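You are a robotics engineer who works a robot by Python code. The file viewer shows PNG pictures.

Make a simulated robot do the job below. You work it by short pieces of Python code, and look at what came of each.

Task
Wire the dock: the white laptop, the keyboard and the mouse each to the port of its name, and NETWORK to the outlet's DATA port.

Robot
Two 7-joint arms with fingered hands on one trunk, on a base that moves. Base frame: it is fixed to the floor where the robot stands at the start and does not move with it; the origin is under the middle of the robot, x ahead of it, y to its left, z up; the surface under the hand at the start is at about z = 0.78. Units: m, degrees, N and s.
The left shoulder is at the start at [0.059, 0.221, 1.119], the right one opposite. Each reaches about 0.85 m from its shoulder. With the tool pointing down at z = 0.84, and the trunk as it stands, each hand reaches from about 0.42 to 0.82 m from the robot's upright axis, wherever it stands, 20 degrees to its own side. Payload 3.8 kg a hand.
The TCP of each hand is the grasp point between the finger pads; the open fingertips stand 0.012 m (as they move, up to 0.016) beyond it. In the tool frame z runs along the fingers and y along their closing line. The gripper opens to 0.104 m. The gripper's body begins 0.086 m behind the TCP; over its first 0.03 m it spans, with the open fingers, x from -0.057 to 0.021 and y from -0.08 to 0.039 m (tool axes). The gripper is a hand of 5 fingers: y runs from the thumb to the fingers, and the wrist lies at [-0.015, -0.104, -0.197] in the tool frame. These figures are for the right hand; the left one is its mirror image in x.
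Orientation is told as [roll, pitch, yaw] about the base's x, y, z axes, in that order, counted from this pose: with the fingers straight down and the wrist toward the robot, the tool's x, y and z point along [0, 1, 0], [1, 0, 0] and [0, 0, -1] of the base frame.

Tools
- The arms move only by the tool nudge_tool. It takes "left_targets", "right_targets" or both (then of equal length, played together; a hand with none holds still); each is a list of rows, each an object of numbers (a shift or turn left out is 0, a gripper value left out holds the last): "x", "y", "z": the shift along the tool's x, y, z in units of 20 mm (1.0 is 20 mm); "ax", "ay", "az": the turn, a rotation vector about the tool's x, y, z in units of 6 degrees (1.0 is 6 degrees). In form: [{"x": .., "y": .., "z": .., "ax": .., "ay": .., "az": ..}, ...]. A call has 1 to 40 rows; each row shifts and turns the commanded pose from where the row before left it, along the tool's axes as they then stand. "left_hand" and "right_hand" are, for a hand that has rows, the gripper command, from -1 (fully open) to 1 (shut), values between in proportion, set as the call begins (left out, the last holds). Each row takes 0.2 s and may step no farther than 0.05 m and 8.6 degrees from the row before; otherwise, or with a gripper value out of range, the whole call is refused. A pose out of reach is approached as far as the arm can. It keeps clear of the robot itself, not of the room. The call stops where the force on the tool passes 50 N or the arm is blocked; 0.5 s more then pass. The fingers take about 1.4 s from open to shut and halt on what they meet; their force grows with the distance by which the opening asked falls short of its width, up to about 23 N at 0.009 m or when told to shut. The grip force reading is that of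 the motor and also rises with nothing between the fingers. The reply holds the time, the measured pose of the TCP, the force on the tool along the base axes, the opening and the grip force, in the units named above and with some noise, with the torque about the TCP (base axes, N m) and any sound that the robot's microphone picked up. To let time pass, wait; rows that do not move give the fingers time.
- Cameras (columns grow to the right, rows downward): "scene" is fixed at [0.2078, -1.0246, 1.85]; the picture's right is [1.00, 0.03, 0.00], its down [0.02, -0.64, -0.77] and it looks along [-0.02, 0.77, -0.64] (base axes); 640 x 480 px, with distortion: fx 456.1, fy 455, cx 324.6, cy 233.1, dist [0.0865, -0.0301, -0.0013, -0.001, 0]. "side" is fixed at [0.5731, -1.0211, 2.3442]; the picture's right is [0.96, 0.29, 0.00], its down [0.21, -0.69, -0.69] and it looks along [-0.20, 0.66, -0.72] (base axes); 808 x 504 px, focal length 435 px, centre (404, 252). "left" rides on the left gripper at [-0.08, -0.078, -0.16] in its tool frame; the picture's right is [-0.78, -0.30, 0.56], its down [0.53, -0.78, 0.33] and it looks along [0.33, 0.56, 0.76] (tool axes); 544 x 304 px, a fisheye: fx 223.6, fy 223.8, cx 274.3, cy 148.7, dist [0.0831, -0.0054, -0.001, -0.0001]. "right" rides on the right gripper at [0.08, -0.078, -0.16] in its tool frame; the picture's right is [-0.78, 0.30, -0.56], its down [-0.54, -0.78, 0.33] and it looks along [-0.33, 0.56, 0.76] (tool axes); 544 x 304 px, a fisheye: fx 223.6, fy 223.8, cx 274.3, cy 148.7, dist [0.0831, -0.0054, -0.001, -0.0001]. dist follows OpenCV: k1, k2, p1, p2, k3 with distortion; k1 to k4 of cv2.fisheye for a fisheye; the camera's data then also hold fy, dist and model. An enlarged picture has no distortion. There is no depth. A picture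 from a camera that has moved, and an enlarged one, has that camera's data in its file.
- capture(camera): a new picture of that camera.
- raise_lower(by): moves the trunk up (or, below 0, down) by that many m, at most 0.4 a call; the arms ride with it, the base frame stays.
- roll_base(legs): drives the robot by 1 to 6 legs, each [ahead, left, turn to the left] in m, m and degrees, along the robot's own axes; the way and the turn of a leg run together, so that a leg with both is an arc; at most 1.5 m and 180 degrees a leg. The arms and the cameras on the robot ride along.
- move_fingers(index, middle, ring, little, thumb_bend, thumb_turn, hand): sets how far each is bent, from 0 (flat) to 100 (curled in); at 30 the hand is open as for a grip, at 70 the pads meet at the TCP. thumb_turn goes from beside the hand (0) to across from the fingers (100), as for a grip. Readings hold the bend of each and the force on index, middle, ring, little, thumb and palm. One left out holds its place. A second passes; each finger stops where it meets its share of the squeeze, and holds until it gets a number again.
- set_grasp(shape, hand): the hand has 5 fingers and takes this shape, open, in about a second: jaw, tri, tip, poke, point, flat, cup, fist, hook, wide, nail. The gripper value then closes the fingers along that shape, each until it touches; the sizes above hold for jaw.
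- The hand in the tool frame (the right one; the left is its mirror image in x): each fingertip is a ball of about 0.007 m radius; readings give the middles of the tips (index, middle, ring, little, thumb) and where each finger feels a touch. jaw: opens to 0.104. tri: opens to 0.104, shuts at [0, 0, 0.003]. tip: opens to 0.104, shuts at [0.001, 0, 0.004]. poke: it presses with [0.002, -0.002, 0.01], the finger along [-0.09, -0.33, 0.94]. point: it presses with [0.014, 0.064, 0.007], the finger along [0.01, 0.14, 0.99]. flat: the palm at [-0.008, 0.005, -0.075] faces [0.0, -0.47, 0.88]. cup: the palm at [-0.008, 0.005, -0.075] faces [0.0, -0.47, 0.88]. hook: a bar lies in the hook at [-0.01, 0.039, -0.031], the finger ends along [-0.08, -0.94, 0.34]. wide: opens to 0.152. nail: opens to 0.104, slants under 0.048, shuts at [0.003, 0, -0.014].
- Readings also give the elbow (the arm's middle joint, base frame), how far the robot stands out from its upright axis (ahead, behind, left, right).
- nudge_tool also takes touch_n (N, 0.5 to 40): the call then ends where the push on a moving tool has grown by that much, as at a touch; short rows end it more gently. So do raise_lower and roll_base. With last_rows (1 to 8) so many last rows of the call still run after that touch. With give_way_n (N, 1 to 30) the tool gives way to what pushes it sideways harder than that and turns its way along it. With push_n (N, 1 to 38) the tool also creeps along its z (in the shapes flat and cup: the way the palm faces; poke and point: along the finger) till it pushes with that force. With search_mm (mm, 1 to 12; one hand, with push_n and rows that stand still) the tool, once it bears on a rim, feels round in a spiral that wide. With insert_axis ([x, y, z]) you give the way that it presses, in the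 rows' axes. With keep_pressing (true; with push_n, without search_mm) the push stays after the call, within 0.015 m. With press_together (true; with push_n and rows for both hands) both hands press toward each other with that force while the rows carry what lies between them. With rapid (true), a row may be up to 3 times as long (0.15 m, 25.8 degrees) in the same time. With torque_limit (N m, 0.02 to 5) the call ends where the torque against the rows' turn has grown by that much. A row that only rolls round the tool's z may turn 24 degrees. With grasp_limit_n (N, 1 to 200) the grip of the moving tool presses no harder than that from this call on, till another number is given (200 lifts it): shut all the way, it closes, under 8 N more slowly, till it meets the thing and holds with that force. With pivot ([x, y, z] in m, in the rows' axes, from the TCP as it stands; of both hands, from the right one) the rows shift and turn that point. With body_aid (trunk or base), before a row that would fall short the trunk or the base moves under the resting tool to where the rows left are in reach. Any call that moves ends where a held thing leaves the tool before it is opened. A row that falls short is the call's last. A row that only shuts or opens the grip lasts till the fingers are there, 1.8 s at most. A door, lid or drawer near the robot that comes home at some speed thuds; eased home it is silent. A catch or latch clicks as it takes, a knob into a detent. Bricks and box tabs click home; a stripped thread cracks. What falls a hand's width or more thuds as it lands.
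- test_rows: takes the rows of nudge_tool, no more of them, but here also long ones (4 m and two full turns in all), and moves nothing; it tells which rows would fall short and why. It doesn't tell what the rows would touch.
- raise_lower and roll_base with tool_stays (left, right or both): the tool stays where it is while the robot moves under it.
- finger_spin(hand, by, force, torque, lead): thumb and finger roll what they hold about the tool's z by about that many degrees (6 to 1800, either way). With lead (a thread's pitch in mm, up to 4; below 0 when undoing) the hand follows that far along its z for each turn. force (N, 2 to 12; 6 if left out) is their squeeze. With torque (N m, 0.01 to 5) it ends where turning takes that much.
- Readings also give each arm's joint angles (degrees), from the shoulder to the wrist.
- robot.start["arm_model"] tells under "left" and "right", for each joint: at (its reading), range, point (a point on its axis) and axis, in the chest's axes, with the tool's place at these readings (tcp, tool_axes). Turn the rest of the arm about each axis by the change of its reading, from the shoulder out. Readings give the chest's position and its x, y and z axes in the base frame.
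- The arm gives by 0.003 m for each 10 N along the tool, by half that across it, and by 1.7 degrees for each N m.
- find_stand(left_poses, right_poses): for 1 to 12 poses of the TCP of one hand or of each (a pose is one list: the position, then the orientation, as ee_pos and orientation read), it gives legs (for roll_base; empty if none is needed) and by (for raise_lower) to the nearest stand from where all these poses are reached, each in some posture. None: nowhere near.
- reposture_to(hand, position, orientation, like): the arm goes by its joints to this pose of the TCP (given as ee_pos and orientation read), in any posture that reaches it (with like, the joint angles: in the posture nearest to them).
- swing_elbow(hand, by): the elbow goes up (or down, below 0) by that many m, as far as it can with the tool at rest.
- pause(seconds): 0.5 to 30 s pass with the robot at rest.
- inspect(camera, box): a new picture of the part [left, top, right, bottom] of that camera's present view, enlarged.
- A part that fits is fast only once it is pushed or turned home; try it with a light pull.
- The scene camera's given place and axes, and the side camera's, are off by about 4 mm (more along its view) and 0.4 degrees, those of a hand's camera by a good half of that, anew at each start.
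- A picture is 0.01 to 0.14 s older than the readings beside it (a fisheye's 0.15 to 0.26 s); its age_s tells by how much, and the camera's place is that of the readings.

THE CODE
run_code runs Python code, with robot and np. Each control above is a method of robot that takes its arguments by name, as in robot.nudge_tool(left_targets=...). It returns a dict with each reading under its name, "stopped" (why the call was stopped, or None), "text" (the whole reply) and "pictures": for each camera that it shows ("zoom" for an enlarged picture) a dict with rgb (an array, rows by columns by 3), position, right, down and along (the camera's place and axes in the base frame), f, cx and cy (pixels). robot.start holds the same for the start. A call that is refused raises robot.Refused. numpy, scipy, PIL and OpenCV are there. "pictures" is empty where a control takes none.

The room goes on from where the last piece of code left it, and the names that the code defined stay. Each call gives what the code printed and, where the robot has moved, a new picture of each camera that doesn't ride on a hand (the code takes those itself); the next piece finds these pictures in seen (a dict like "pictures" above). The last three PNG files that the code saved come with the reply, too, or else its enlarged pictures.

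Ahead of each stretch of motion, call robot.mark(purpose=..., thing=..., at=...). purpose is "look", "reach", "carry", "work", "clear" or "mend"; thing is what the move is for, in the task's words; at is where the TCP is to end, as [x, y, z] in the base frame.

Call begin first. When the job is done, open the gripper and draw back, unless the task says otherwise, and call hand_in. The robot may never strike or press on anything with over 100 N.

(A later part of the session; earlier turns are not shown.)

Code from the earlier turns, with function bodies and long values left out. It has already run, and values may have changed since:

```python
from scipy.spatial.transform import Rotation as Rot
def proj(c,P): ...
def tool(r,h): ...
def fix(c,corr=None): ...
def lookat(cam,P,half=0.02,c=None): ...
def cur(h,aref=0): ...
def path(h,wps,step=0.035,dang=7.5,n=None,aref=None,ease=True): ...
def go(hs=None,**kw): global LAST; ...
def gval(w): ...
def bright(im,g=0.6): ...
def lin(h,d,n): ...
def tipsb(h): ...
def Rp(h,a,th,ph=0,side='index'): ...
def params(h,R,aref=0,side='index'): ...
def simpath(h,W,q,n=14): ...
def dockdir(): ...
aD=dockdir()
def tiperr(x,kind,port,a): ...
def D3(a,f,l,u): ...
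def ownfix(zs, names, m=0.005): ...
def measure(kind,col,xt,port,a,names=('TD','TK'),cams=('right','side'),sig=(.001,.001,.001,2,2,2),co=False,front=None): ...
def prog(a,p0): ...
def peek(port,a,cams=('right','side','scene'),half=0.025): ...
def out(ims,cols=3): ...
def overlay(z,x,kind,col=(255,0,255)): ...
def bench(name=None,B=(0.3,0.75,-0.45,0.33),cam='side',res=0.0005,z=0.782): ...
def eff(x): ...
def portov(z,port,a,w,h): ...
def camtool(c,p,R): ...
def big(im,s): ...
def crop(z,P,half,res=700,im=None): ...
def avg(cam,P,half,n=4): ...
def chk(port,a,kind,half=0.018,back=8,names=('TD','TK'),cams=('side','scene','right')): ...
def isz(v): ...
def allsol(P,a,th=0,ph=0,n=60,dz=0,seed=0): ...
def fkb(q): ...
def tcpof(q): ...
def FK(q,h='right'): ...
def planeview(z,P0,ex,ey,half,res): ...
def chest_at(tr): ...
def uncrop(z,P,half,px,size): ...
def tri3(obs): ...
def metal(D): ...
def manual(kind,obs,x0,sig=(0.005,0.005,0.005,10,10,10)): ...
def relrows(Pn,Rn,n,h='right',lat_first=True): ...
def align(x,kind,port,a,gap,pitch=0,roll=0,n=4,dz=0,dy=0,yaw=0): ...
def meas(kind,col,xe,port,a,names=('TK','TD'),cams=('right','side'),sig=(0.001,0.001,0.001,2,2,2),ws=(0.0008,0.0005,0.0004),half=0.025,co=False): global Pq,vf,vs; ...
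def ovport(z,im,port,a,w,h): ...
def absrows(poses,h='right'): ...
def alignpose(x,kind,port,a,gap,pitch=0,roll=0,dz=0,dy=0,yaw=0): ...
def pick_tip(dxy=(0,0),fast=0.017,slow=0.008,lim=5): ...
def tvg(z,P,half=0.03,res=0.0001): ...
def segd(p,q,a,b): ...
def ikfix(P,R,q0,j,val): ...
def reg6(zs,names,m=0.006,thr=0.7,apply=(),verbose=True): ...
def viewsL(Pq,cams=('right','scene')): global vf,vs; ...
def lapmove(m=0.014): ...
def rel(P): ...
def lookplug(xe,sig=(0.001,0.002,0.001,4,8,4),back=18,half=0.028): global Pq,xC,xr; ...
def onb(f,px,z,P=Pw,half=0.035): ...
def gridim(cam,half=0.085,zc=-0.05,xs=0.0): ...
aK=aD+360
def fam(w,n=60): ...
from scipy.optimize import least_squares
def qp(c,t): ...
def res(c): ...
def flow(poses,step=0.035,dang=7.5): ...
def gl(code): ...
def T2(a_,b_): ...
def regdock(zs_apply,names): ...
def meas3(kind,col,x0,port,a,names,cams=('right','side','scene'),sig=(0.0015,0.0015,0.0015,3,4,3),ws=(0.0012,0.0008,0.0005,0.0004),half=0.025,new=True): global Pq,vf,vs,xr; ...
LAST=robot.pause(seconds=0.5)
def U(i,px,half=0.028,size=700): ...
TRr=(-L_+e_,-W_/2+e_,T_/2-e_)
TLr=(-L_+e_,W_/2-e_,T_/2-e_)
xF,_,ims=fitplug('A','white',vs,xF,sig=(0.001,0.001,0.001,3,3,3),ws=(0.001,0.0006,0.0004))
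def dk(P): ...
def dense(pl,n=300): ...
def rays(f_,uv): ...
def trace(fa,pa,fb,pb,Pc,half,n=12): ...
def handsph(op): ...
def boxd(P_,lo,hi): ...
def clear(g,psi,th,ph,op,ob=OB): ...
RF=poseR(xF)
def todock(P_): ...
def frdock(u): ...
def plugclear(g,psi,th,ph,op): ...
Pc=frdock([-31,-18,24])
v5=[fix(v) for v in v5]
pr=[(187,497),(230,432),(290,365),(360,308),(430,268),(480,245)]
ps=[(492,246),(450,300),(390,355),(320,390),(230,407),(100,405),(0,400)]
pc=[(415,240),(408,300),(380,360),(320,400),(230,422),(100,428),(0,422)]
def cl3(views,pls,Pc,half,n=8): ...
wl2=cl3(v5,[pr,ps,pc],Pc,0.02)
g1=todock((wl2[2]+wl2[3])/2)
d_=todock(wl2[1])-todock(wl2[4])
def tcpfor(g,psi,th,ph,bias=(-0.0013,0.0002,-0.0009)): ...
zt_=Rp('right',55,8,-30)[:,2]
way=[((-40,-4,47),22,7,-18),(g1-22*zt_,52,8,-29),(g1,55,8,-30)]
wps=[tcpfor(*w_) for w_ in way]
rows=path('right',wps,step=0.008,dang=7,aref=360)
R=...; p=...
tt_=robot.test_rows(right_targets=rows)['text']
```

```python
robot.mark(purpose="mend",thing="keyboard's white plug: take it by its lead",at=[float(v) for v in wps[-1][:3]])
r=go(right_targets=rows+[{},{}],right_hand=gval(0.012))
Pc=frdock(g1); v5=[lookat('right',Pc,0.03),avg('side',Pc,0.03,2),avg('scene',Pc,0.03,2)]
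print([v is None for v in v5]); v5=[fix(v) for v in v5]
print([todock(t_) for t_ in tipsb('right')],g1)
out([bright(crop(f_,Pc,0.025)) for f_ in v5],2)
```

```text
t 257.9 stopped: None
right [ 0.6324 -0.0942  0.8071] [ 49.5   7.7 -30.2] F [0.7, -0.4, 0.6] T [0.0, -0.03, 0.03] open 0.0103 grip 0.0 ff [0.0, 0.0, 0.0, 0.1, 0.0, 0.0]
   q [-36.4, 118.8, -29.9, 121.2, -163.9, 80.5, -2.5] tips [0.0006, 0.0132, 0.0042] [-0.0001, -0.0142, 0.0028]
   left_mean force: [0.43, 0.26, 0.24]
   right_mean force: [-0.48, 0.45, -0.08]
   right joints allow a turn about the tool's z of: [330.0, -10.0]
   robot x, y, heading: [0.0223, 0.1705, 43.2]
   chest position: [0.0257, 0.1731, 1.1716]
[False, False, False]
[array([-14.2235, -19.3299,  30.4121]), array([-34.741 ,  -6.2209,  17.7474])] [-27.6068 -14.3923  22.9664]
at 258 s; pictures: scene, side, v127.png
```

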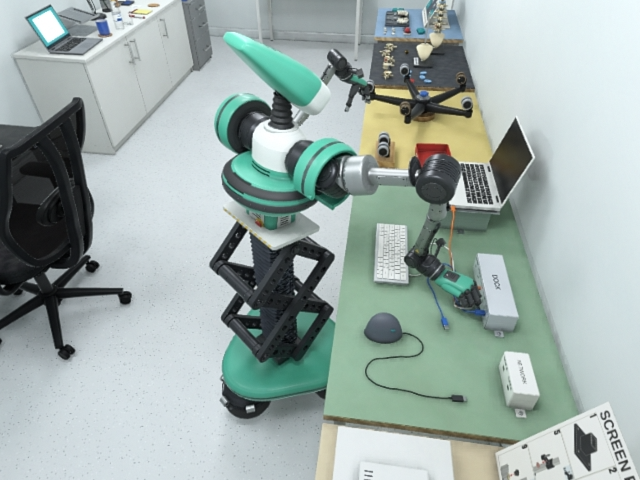

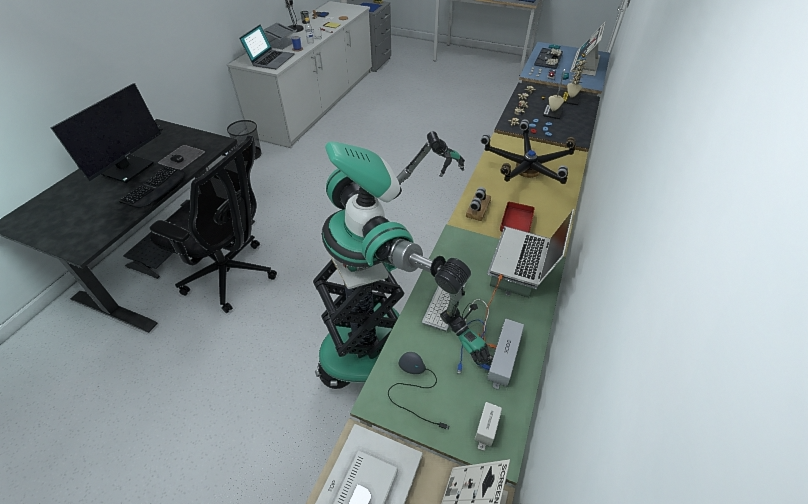

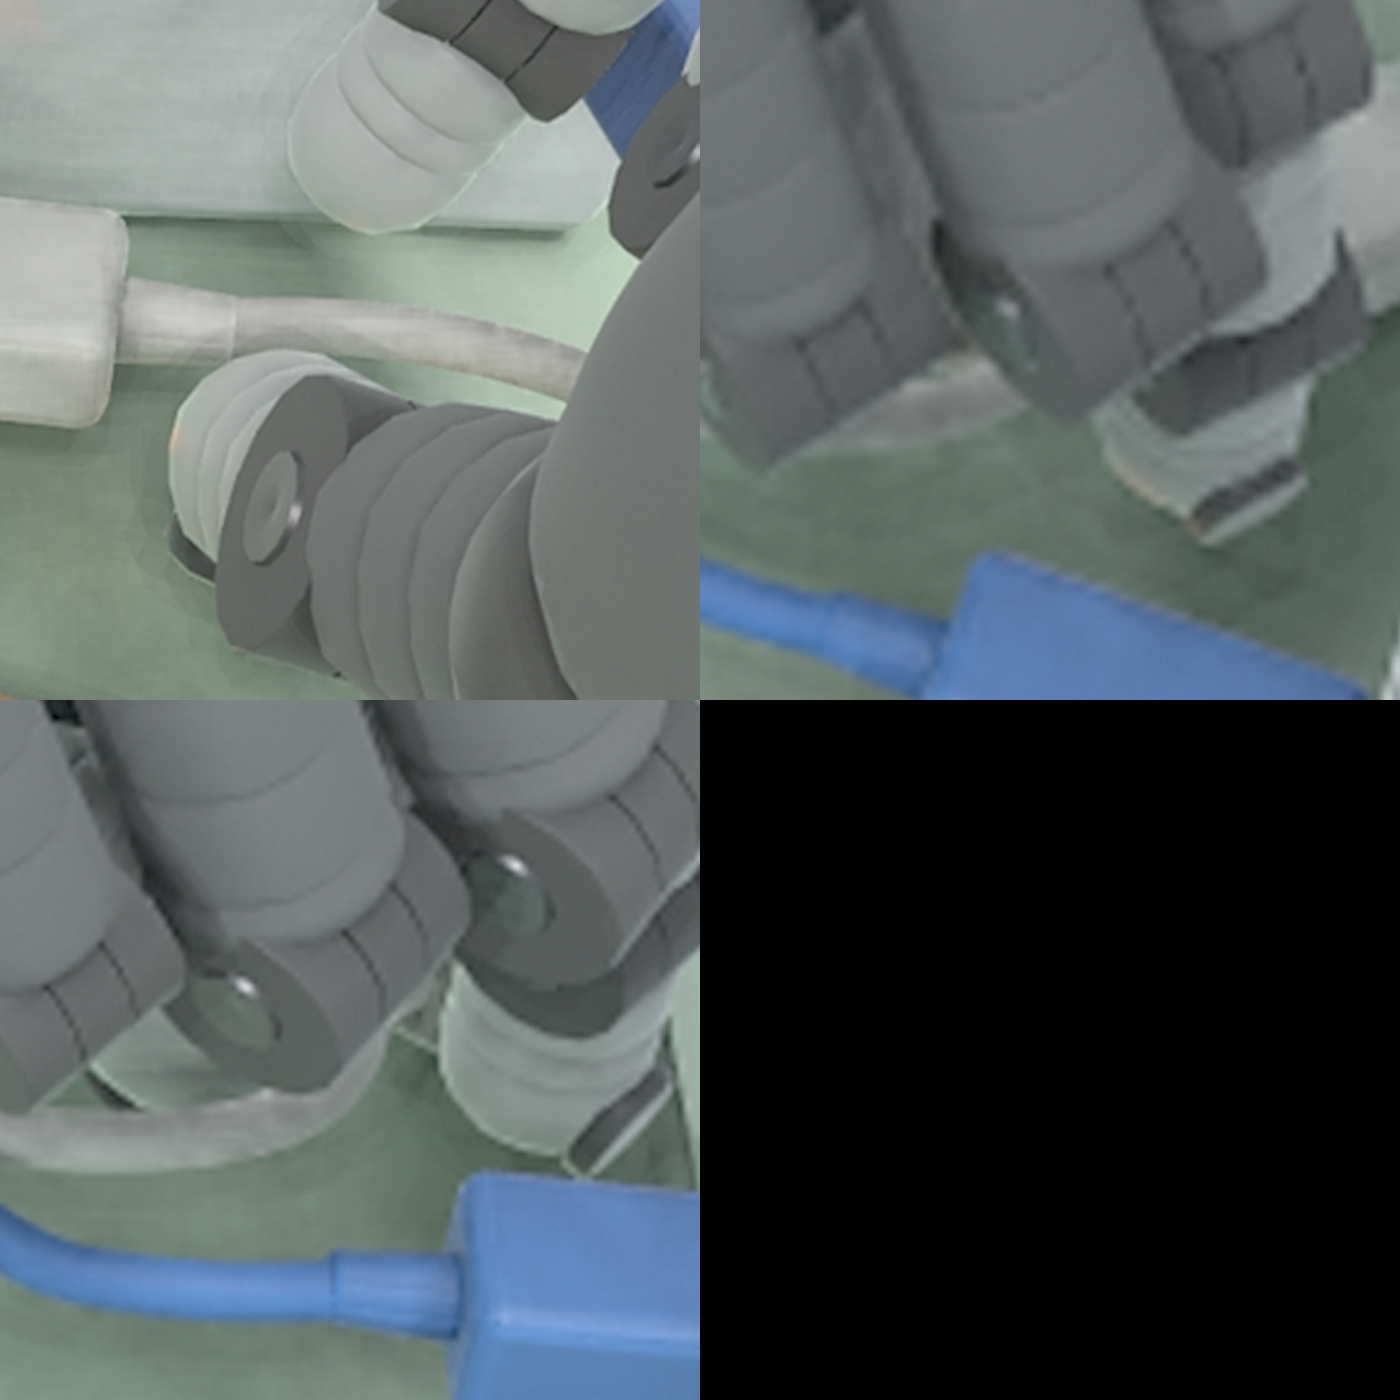

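```python
def topx(f_,P_,Pc,half,size=700):
    a_=np.array(uncrop(f_,Pc,half,(0,0),size)).ravel(); b_=np.array(uncrop(f_,Pc,half,(size,size),size)).ravel()
    return (np.array(proj(f_,P_)).reshape(-1,2)-a_)/(b_-a_)*size
tb=tipsb('right')
for i_,f_ in enumerate(v5): print(i_,'tips',np.round(topx(f_,tb,Pc,0.025)).tolist(),'lead',np.round(topx(f_,wl2[[0,2,4,6]],Pc,0.025)).tolist())
print('corner',np.round(topx(v5[0],np.array([xF[:3]+RF@np.array(l_) for l_ in (TRr,TLr)]),Pc,0.025)))
```

```text
0 tips [[373.0, 139.0], [267.0, 484.0]] lead [[245.0, 348.0], [328.0, 349.0], [416.0, 359.0], [506.0, 378.0]]
1 tips [[538.0, 423.0], [270.0, 254.0]] lead [[401.0, 283.0], [362.0, 340.0], [309.0, 382.0], [242.0, 409.0]]
2 tips [[587.0, 351.0], [212.0, 300.0]] lead [[359.0, 288.0], [354.0, 340.0], [332.0, 382.0], [293.0, 411.0]]
corner [[135. 247.]
 [118. 393.]]
at 258 s; pictures: none, as the robot has not moved
```

```python
def rb(b):
    b=b/1000
    return np.r_[(topx(v5[2],tb[0]+b,Pc,0.025)-[535,355]).ravel(),(topx(v5[1],tb[0]+b,Pc,0.025)-[500,425]).ravel()*0.5,(topx(v5[0],wl2[0]-b,Pc,0.025)-[232-7,327-6]).ravel()]
s_=least_squares(rb,np.zeros(3)); bias=s_.x/1000; print(s_.x,np.round(s_.fun))
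p,R=tool(LAST,'right'); mid=tb.mean(0)+bias
for P_ in wl2[:6]: print(np.round(R.T@(P_-mid)*1000,1))
```

```text
[-2.9187 -0.1977 -0.1433] [ 8. -1. -3. -5. -2. -7.]
[ 5.9 -3.4  2.2]
[ 3.  -2.   1.9]
[ 0.2 -0.7  1.4]
[-2.6  0.5  0.4]
[-5.6  1.3 -0.4]
[-8.6  1.9 -1.7]
at 258 s; pictures: none, as the robot has not moved
```

```python
r=go(right_targets=[dict(z=0.125,y=-0.03),{}],right_hand=1,grasp_limit_n=5)
ff=LAST['right_finger forces']
if min(ff[0],ff[4])<2.5: r=go(right_targets=[{},{}]); ff=LAST['right_finger forces']
out([bright(crop(fix(lookat(c_,Pc,0.03)),Pc,0.03)) for c_ in ('right','scene')],2)
```

```text
t 258.8 stopped: None
right [ 0.6324 -0.0941  0.8046] [ 49.4   7.9 -30.1] F [-0.1, 0.3, 0.3] T [-0.02, 0.05, -0.01] open 0.0 grip 3.3 ff [0.0, 0.0, 0.0, 0.0, 0.4, 0.1]
   q [-36.9, 118.2, -29.3, 120.7, -164.0, 80.5, -2.8] tips [0.0021, 0.007, 0.0046] [-0.0002, -0.0108, 0.003]
   right joints allow a turn about the tool's z of: [330.0, -10.0]
   robot x, y, heading: [0.0223, 0.1704, 43.2]
   chest position: [0.0257, 0.173, 1.1716]
t 259.6 stopped: None
right [ 0.6324 -0.094   0.8046] [ 49.5   7.8 -30.2] F [-1.0, 0.1, -0.4] T [0.01, 0.01, 0.0] open 0.0 grip 3.2 ff [0.0, 0.0, 0.0, 0.0, 0.6, 0.0]
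   q [-36.9, 118.2, -29.3, 120.7, -164.0, 80.5, -2.8] tips [0.0013, 0.0058, 0.0052] [0.0, -0.008, 0.0033]
   left_mean force: [-0.03, -0.13, -0.12]
   right_mean force: [-0.01, -0.3, -0.26]
   right_touch: [-, -, -, -, [0.005, -0.0042, 0.0062]]
   right joints allow a turn about the tool's z of: [330.0, -10.0]
   robot x, y, heading: [0.0223, 0.1704, 43.2]
   chest position: [0.0257, 0.173, 1.1716]
at 260 s; pictures: scene, side, v128.png
```

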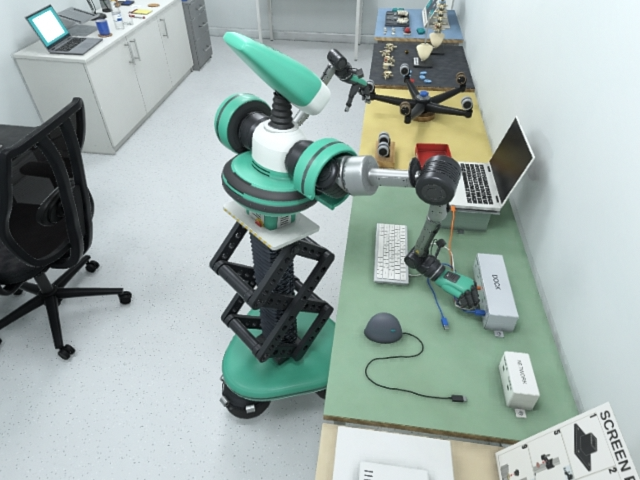

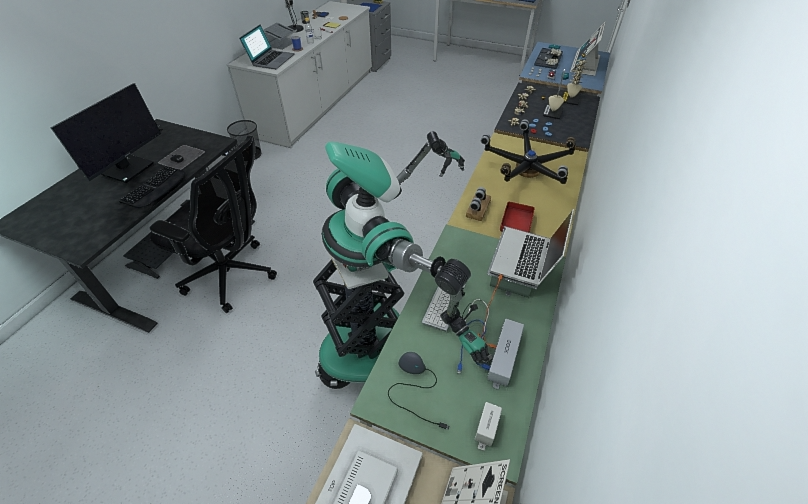

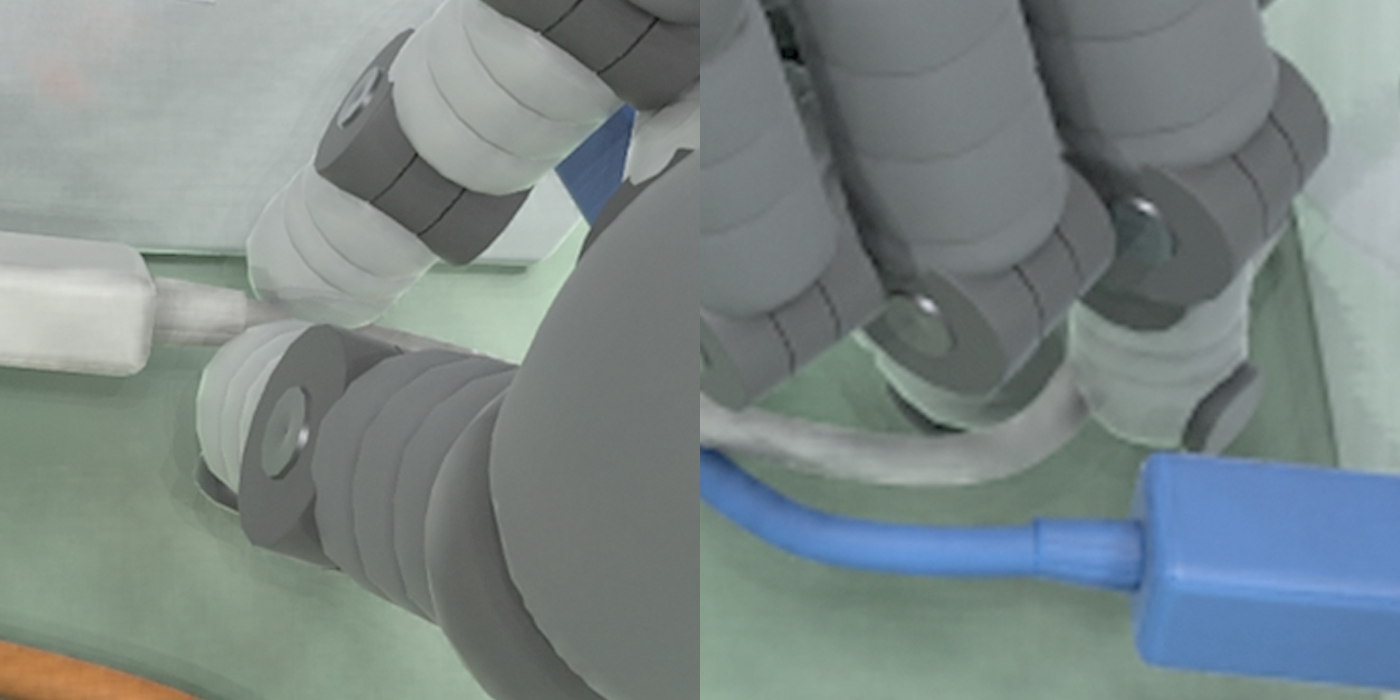

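```python
r=go(right_targets=lin('right',D3(aD,-8,-2,12),3)+[{},{}])
Pc=frdock(g1+[0,8,5])
out([bright(crop(fix(lookat(c_,Pc,0.04)),Pc,0.04)) for c_ in ('right','scene','side')],2)
```

```text
t 261.4 stopped: None
right [ 0.6243 -0.0975  0.8174] [ 49.5   7.8 -30.2] F [0.2, 0.7, 0.4] T [0.02, 0.02, -0.02] open 0.0 grip 3.4 ff [0.1, 0.0, 0.0, 0.1, 0.1, 0.0]
   q [-34.2, 120.8, -32.7, 123.8, -163.6, 80.6, -0.9] tips [0.0013, 0.0058, 0.0052] [0.0, -0.008, 0.0033]
   left_mean force: [0.14, 0.19, -0.3]
   right_mean force: [0.03, -0.02, -0.4]
   right joints allow a turn about the tool's z of: [340.0, -10.0]
   robot x, y, heading: [0.0223, 0.1705, 43.2]
   chest position: [0.0257, 0.173, 1.1716]
at 262 s; pictures: scene, side, v129.png
```

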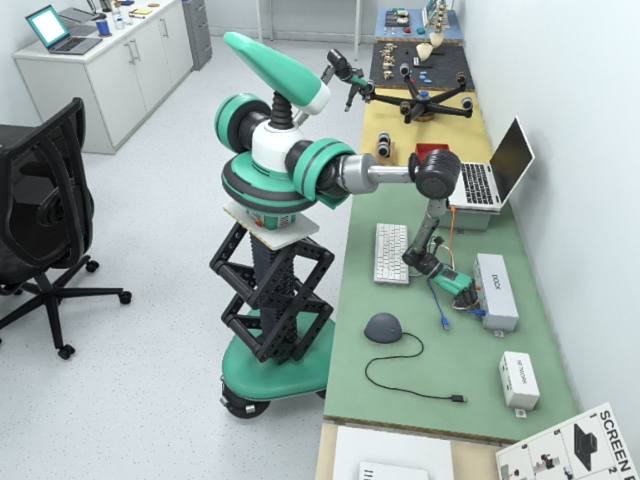

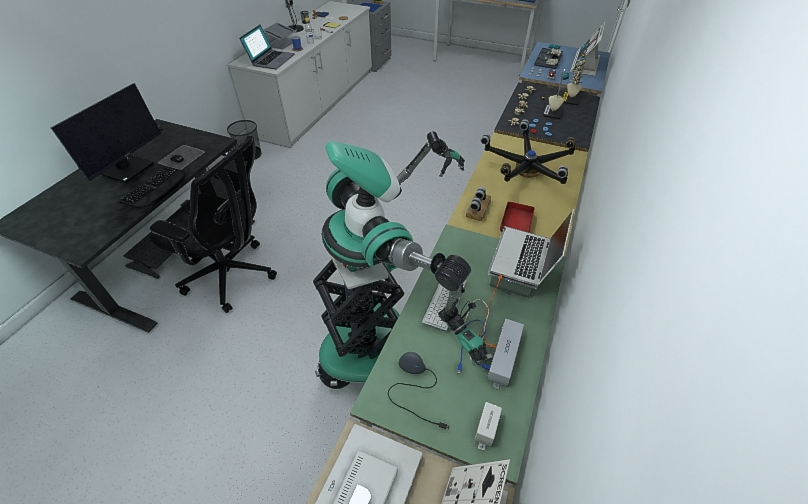

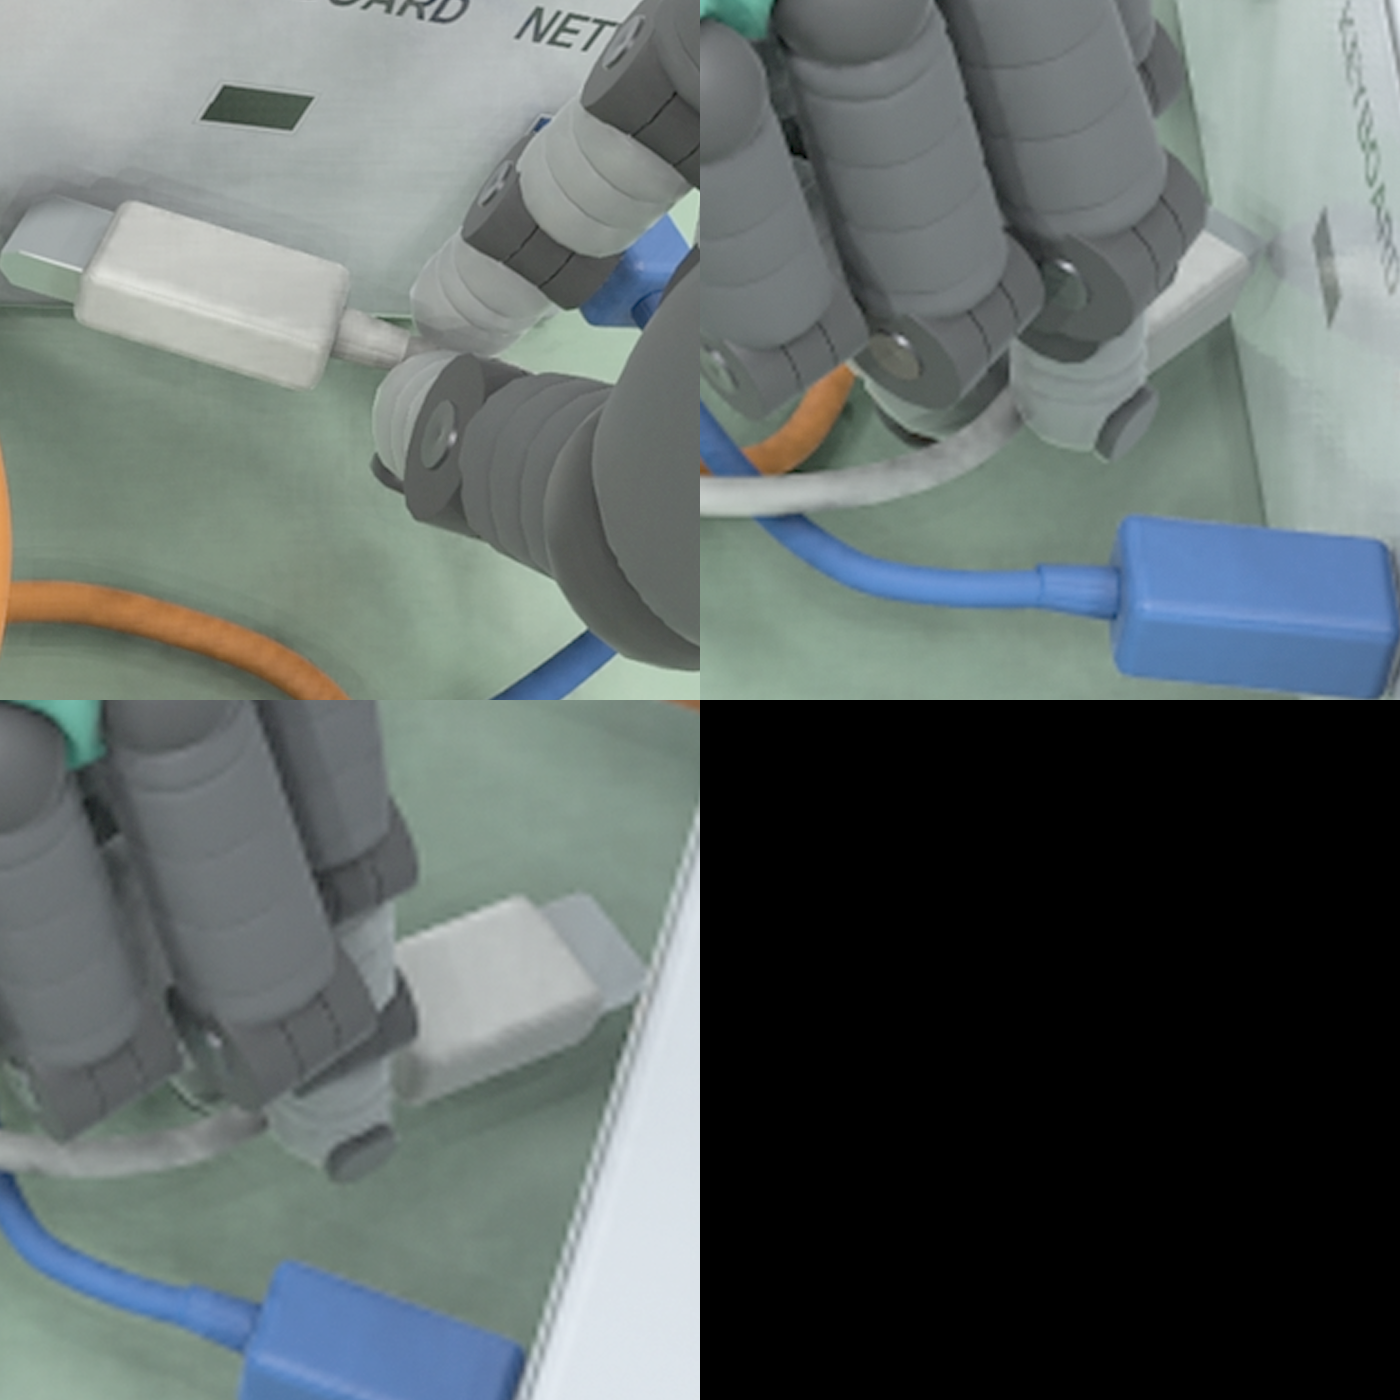

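```python
robot.mark(purpose="mend",thing="keyboard's white plug: lay it on the open bench",at=[0.575,-0.162,0.797])
b_=(-0.002,0,0)
wps=[tcpfor((-52,-15,55),42,10,-26,b_),tcpfor((-66,-22,78),15,12,-20,b_)]
rows=path('right',wps,step=0.012,dang=6,aref=360); print(len(rows))
r=go(right_targets=rows)
Pc=frdock((-48,-12,65))
out([bright(crop(fix(lookat(c_,Pc,0.06)),Pc,0.06)) for c_ in ('right','scene','side')],2)
```

```text
9
t 263.6 stopped: None
right [ 0.5922 -0.0978  0.861 ] [  9.   12.2 -20.1] F [0.3, 0.2, 0.4] T [0.0, 0.01, 0.02] open 0.0 grip 3.2 ff [0.0, 0.0, 0.0, 0.1, 0.2, 0.0]
   q [-15.7, 122.5, -29.4, 123.7, -119.2, 82.8, -3.6] tips [0.0013, 0.0058, 0.0052] [0.0, -0.008, 0.0033]
   right joints allow a turn about the tool's z of: [360.0, -50.0]
   robot x, y, heading: [0.0223, 0.1704, 43.2]
   chest position: [0.0259, 0.1735, 1.1707]
at 264 s; pictures: scene, side, v130.png
```

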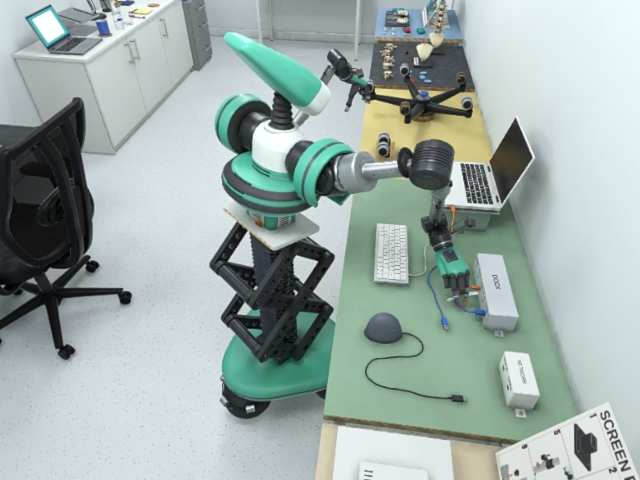

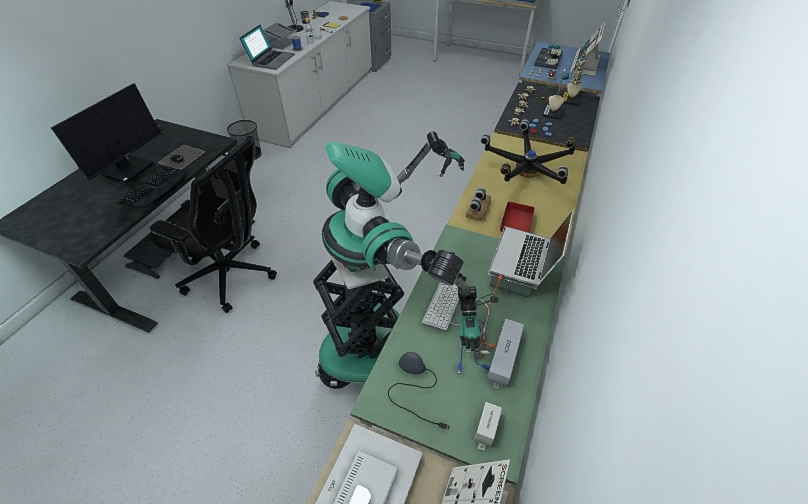

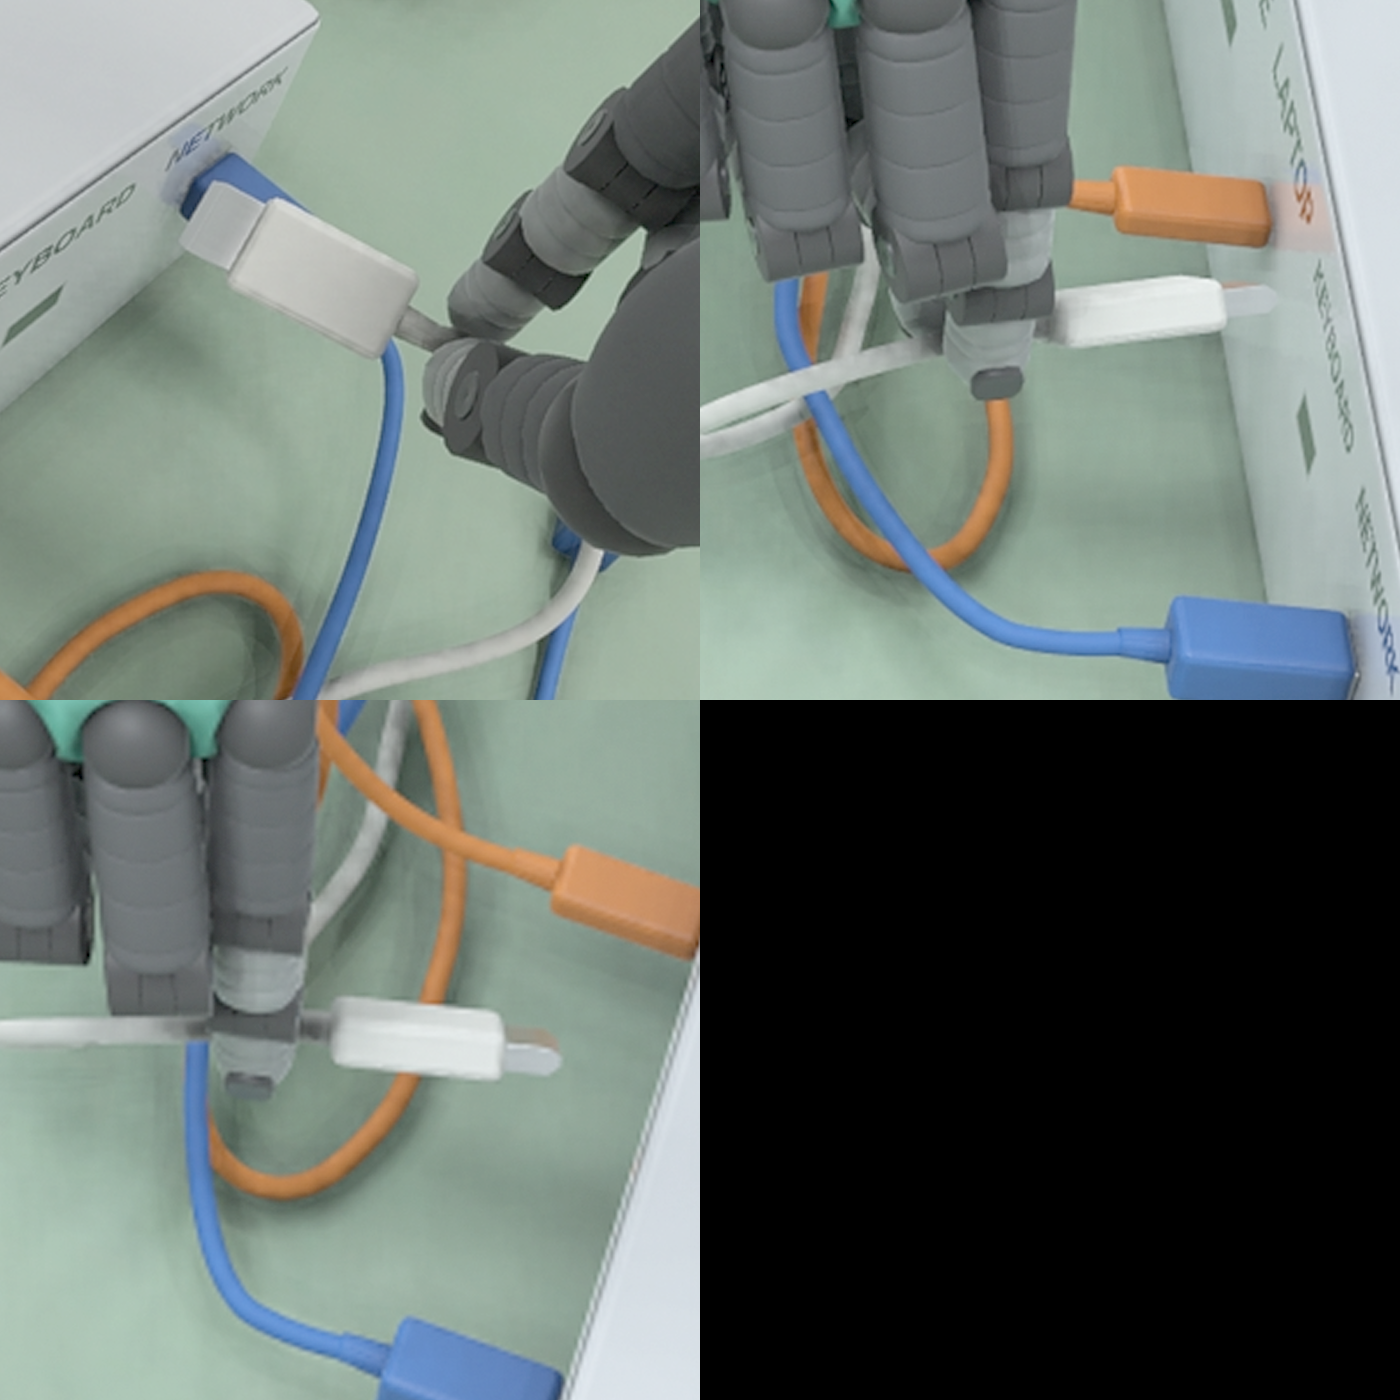

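```python
def tcpb(P_,a_,th,ph): 
    Rr=Rp('right',a_,th,ph); return list(np.array(P_)-Rr@np.array([0,-0.0008,0.0036])+[0.002,0,0])+[a_,th,ph]
wps=[tcpb((0.574,-0.128,0.852),335,8,-15),tcpb((0.572,-0.156,0.830),312,3,-10),tcpb((0.572,-0.162,0.812),308,0,-8)]
rows=path('right',wps,step=0.014,dang=6.5,aref=360); print(len(rows))
r=go(right_targets=rows+[{}])
Pc=np.array([0.588,-0.183,0.805])
out([bright(crop(fix(lookat(c_,Pc,0.06)),Pc,0.06)) for c_ in ('right','scene','side')],2)
```

```text
13
t 266.7 stopped: None
right [ 0.574  -0.1615  0.8154] [-52.3   0.2  -8. ] F [0.0, 0.1, -0.4] T [0.04, -0.01, -0.04] open 0.0 grip 4.7 ff [0.0, 0.0, 0.0, 0.1, 0.0, 0.1]
   q [-7.8, 103.9, -32.7, 83.0, -74.2, 90.6, -10.4] tips [0.0013, 0.0058, 0.0052] [0.0004, -0.0082, 0.0035]
   right joints allow a turn about the tool's z of: [360.0, -280.0]
   robot x, y, heading: [0.0223, 0.1705, 43.2]
   chest position: [0.0261, 0.1737, 1.1706]
at 267 s; pictures: scene, side, v131.png
```

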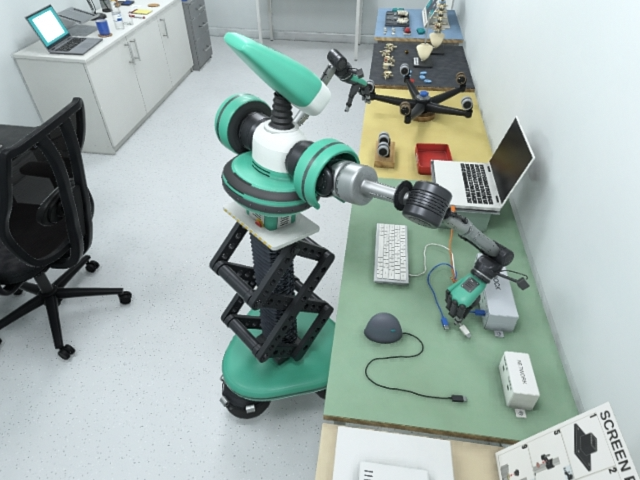

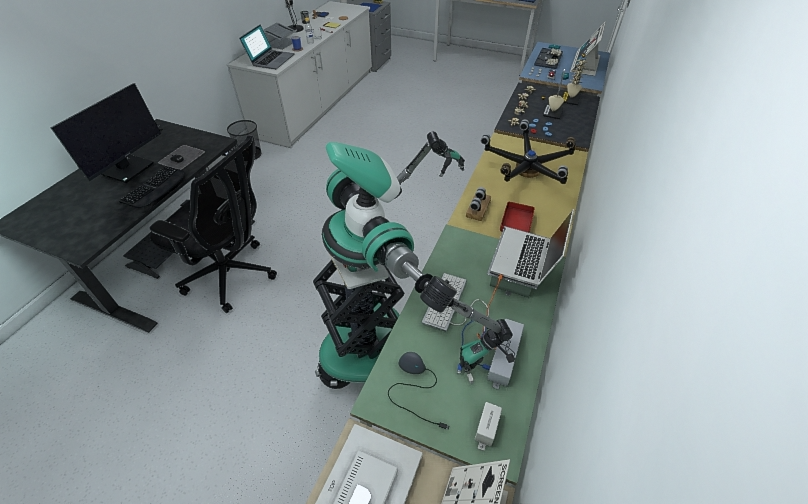

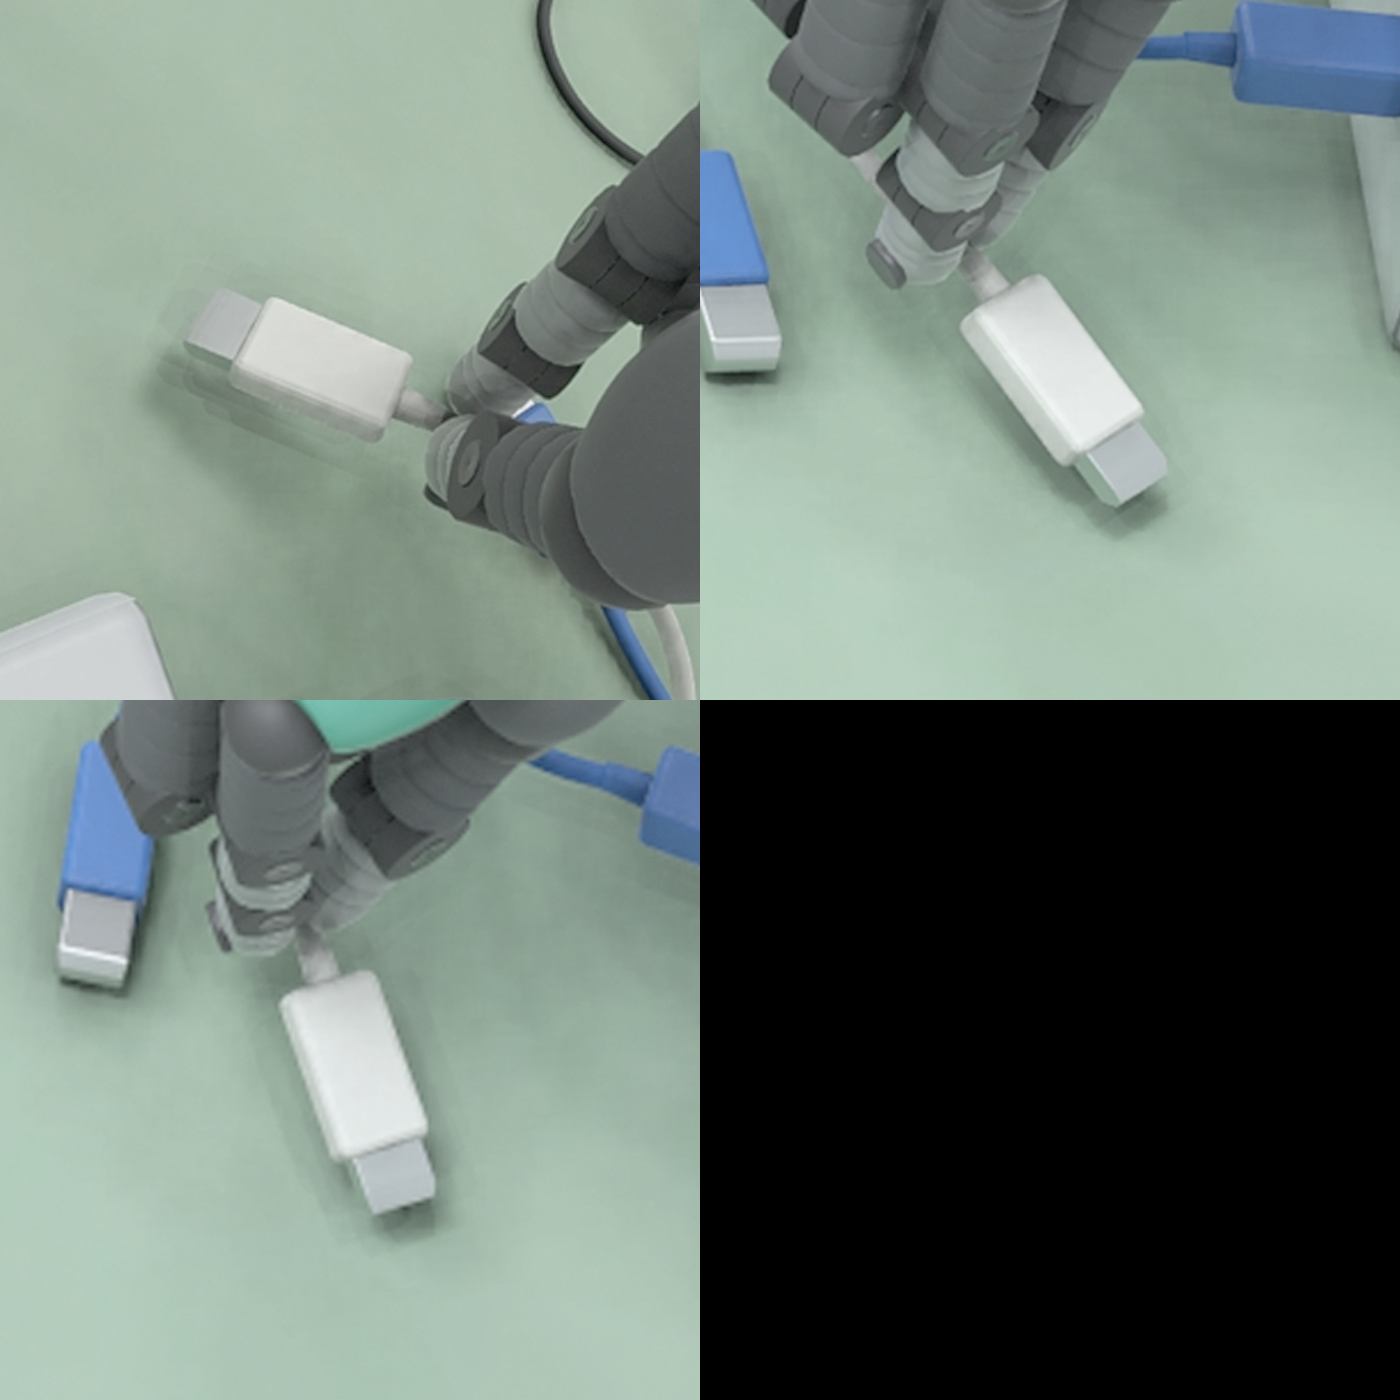

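```python
r=go(right_targets=lin('right',[0.001,-0.001,-0.014],3)+lin('right',[0.0005,0,-0.006],2),touch_n=3)
r=go(right_targets=[{},{}],right_hand=gval(0.012))
r=go(right_targets=path('right',[[0.578,-0.166,0.82,308,0,-5],[0.586,-0.178,0.852,306,0,0]],step=0.02,aref=300))
Pc=np.array([0.592,-0.188,0.784])
out([bright(crop(fix(lookat(c_,Pc,0.06)),Pc,0.06)) for c_ in ('right','scene','side')],2)
```

```text
t 268.0 stopped: None
right [ 0.5744 -0.1628  0.7945] [-52.2   0.1  -7.9] F [0.7, 0.2, 0.6] T [0.0, -0.01, 0.02] open 0.0 grip 4.8 ff [0.1, 0.0, 0.0, 0.0, 0.1, 0.0]
   q [-9.6, 99.1, -28.8, 80.4, -78.5, 92.0, -9.9] tips [0.0013, 0.0058, 0.0052] [0.0004, -0.0082, 0.0035]
   right joints allow a turn about the tool's z of: [200.0, -280.0]
   robot x, y, heading: [0.0223, 0.1704, 43.2]
   chest position: [0.026, 0.1737, 1.1706]
t 269.4 stopped: None
right [ 0.5746 -0.1629  0.7943] [-52.3   0.2  -7.9] F [-0.4, -0.2, -0.3] T [0.03, 0.0, 0.02] open 0.0144 grip 0.2 ff [0.1, 0.0, 0.0, 0.0, 0.0, 0.0]
   q [-9.6, 99.0, -28.8, 80.4, -78.6, 92.0, -9.8] tips [0.0006, 0.0124, 0.0042] [0.0001, -0.0146, 0.0031]
   left_mean force: [0.01, -0.13, 0.1]
   right_mean force: [0.06, 0.03, 0.02]
   right joints allow a turn about the tool's z of: [200.0, -280.0]
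   robot x, y, heading: [0.0223, 0.1704, 43.2]
   chest position: [0.026, 0.1737, 1.1706]
t 270.8 stopped: None
right [ 0.5866 -0.1774  0.8542] [-54.   -0.4  -0. ] F [-0.5, -0.5, -0.6] T [0.01, -0.01, 0.0] open 0.015 grip 0.0 ff [0.1, 0.0, 0.1, 0.0, 0.0, 0.1]
   q [1.0, 114.9, -46.5, 86.3, -63.3, 80.9, -17.0] tips [0.0006, 0.0124, 0.0042] [0.0001, -0.0146, 0.0031]
   right joints allow a turn about the tool's z of: [210.0, -270.0]
   robot x, y, heading: [0.0223, 0.1704, 43.2]
   chest position: [0.0259, 0.1736, 1.1706]
at 271 s; pictures: scene, side, v132.png
```

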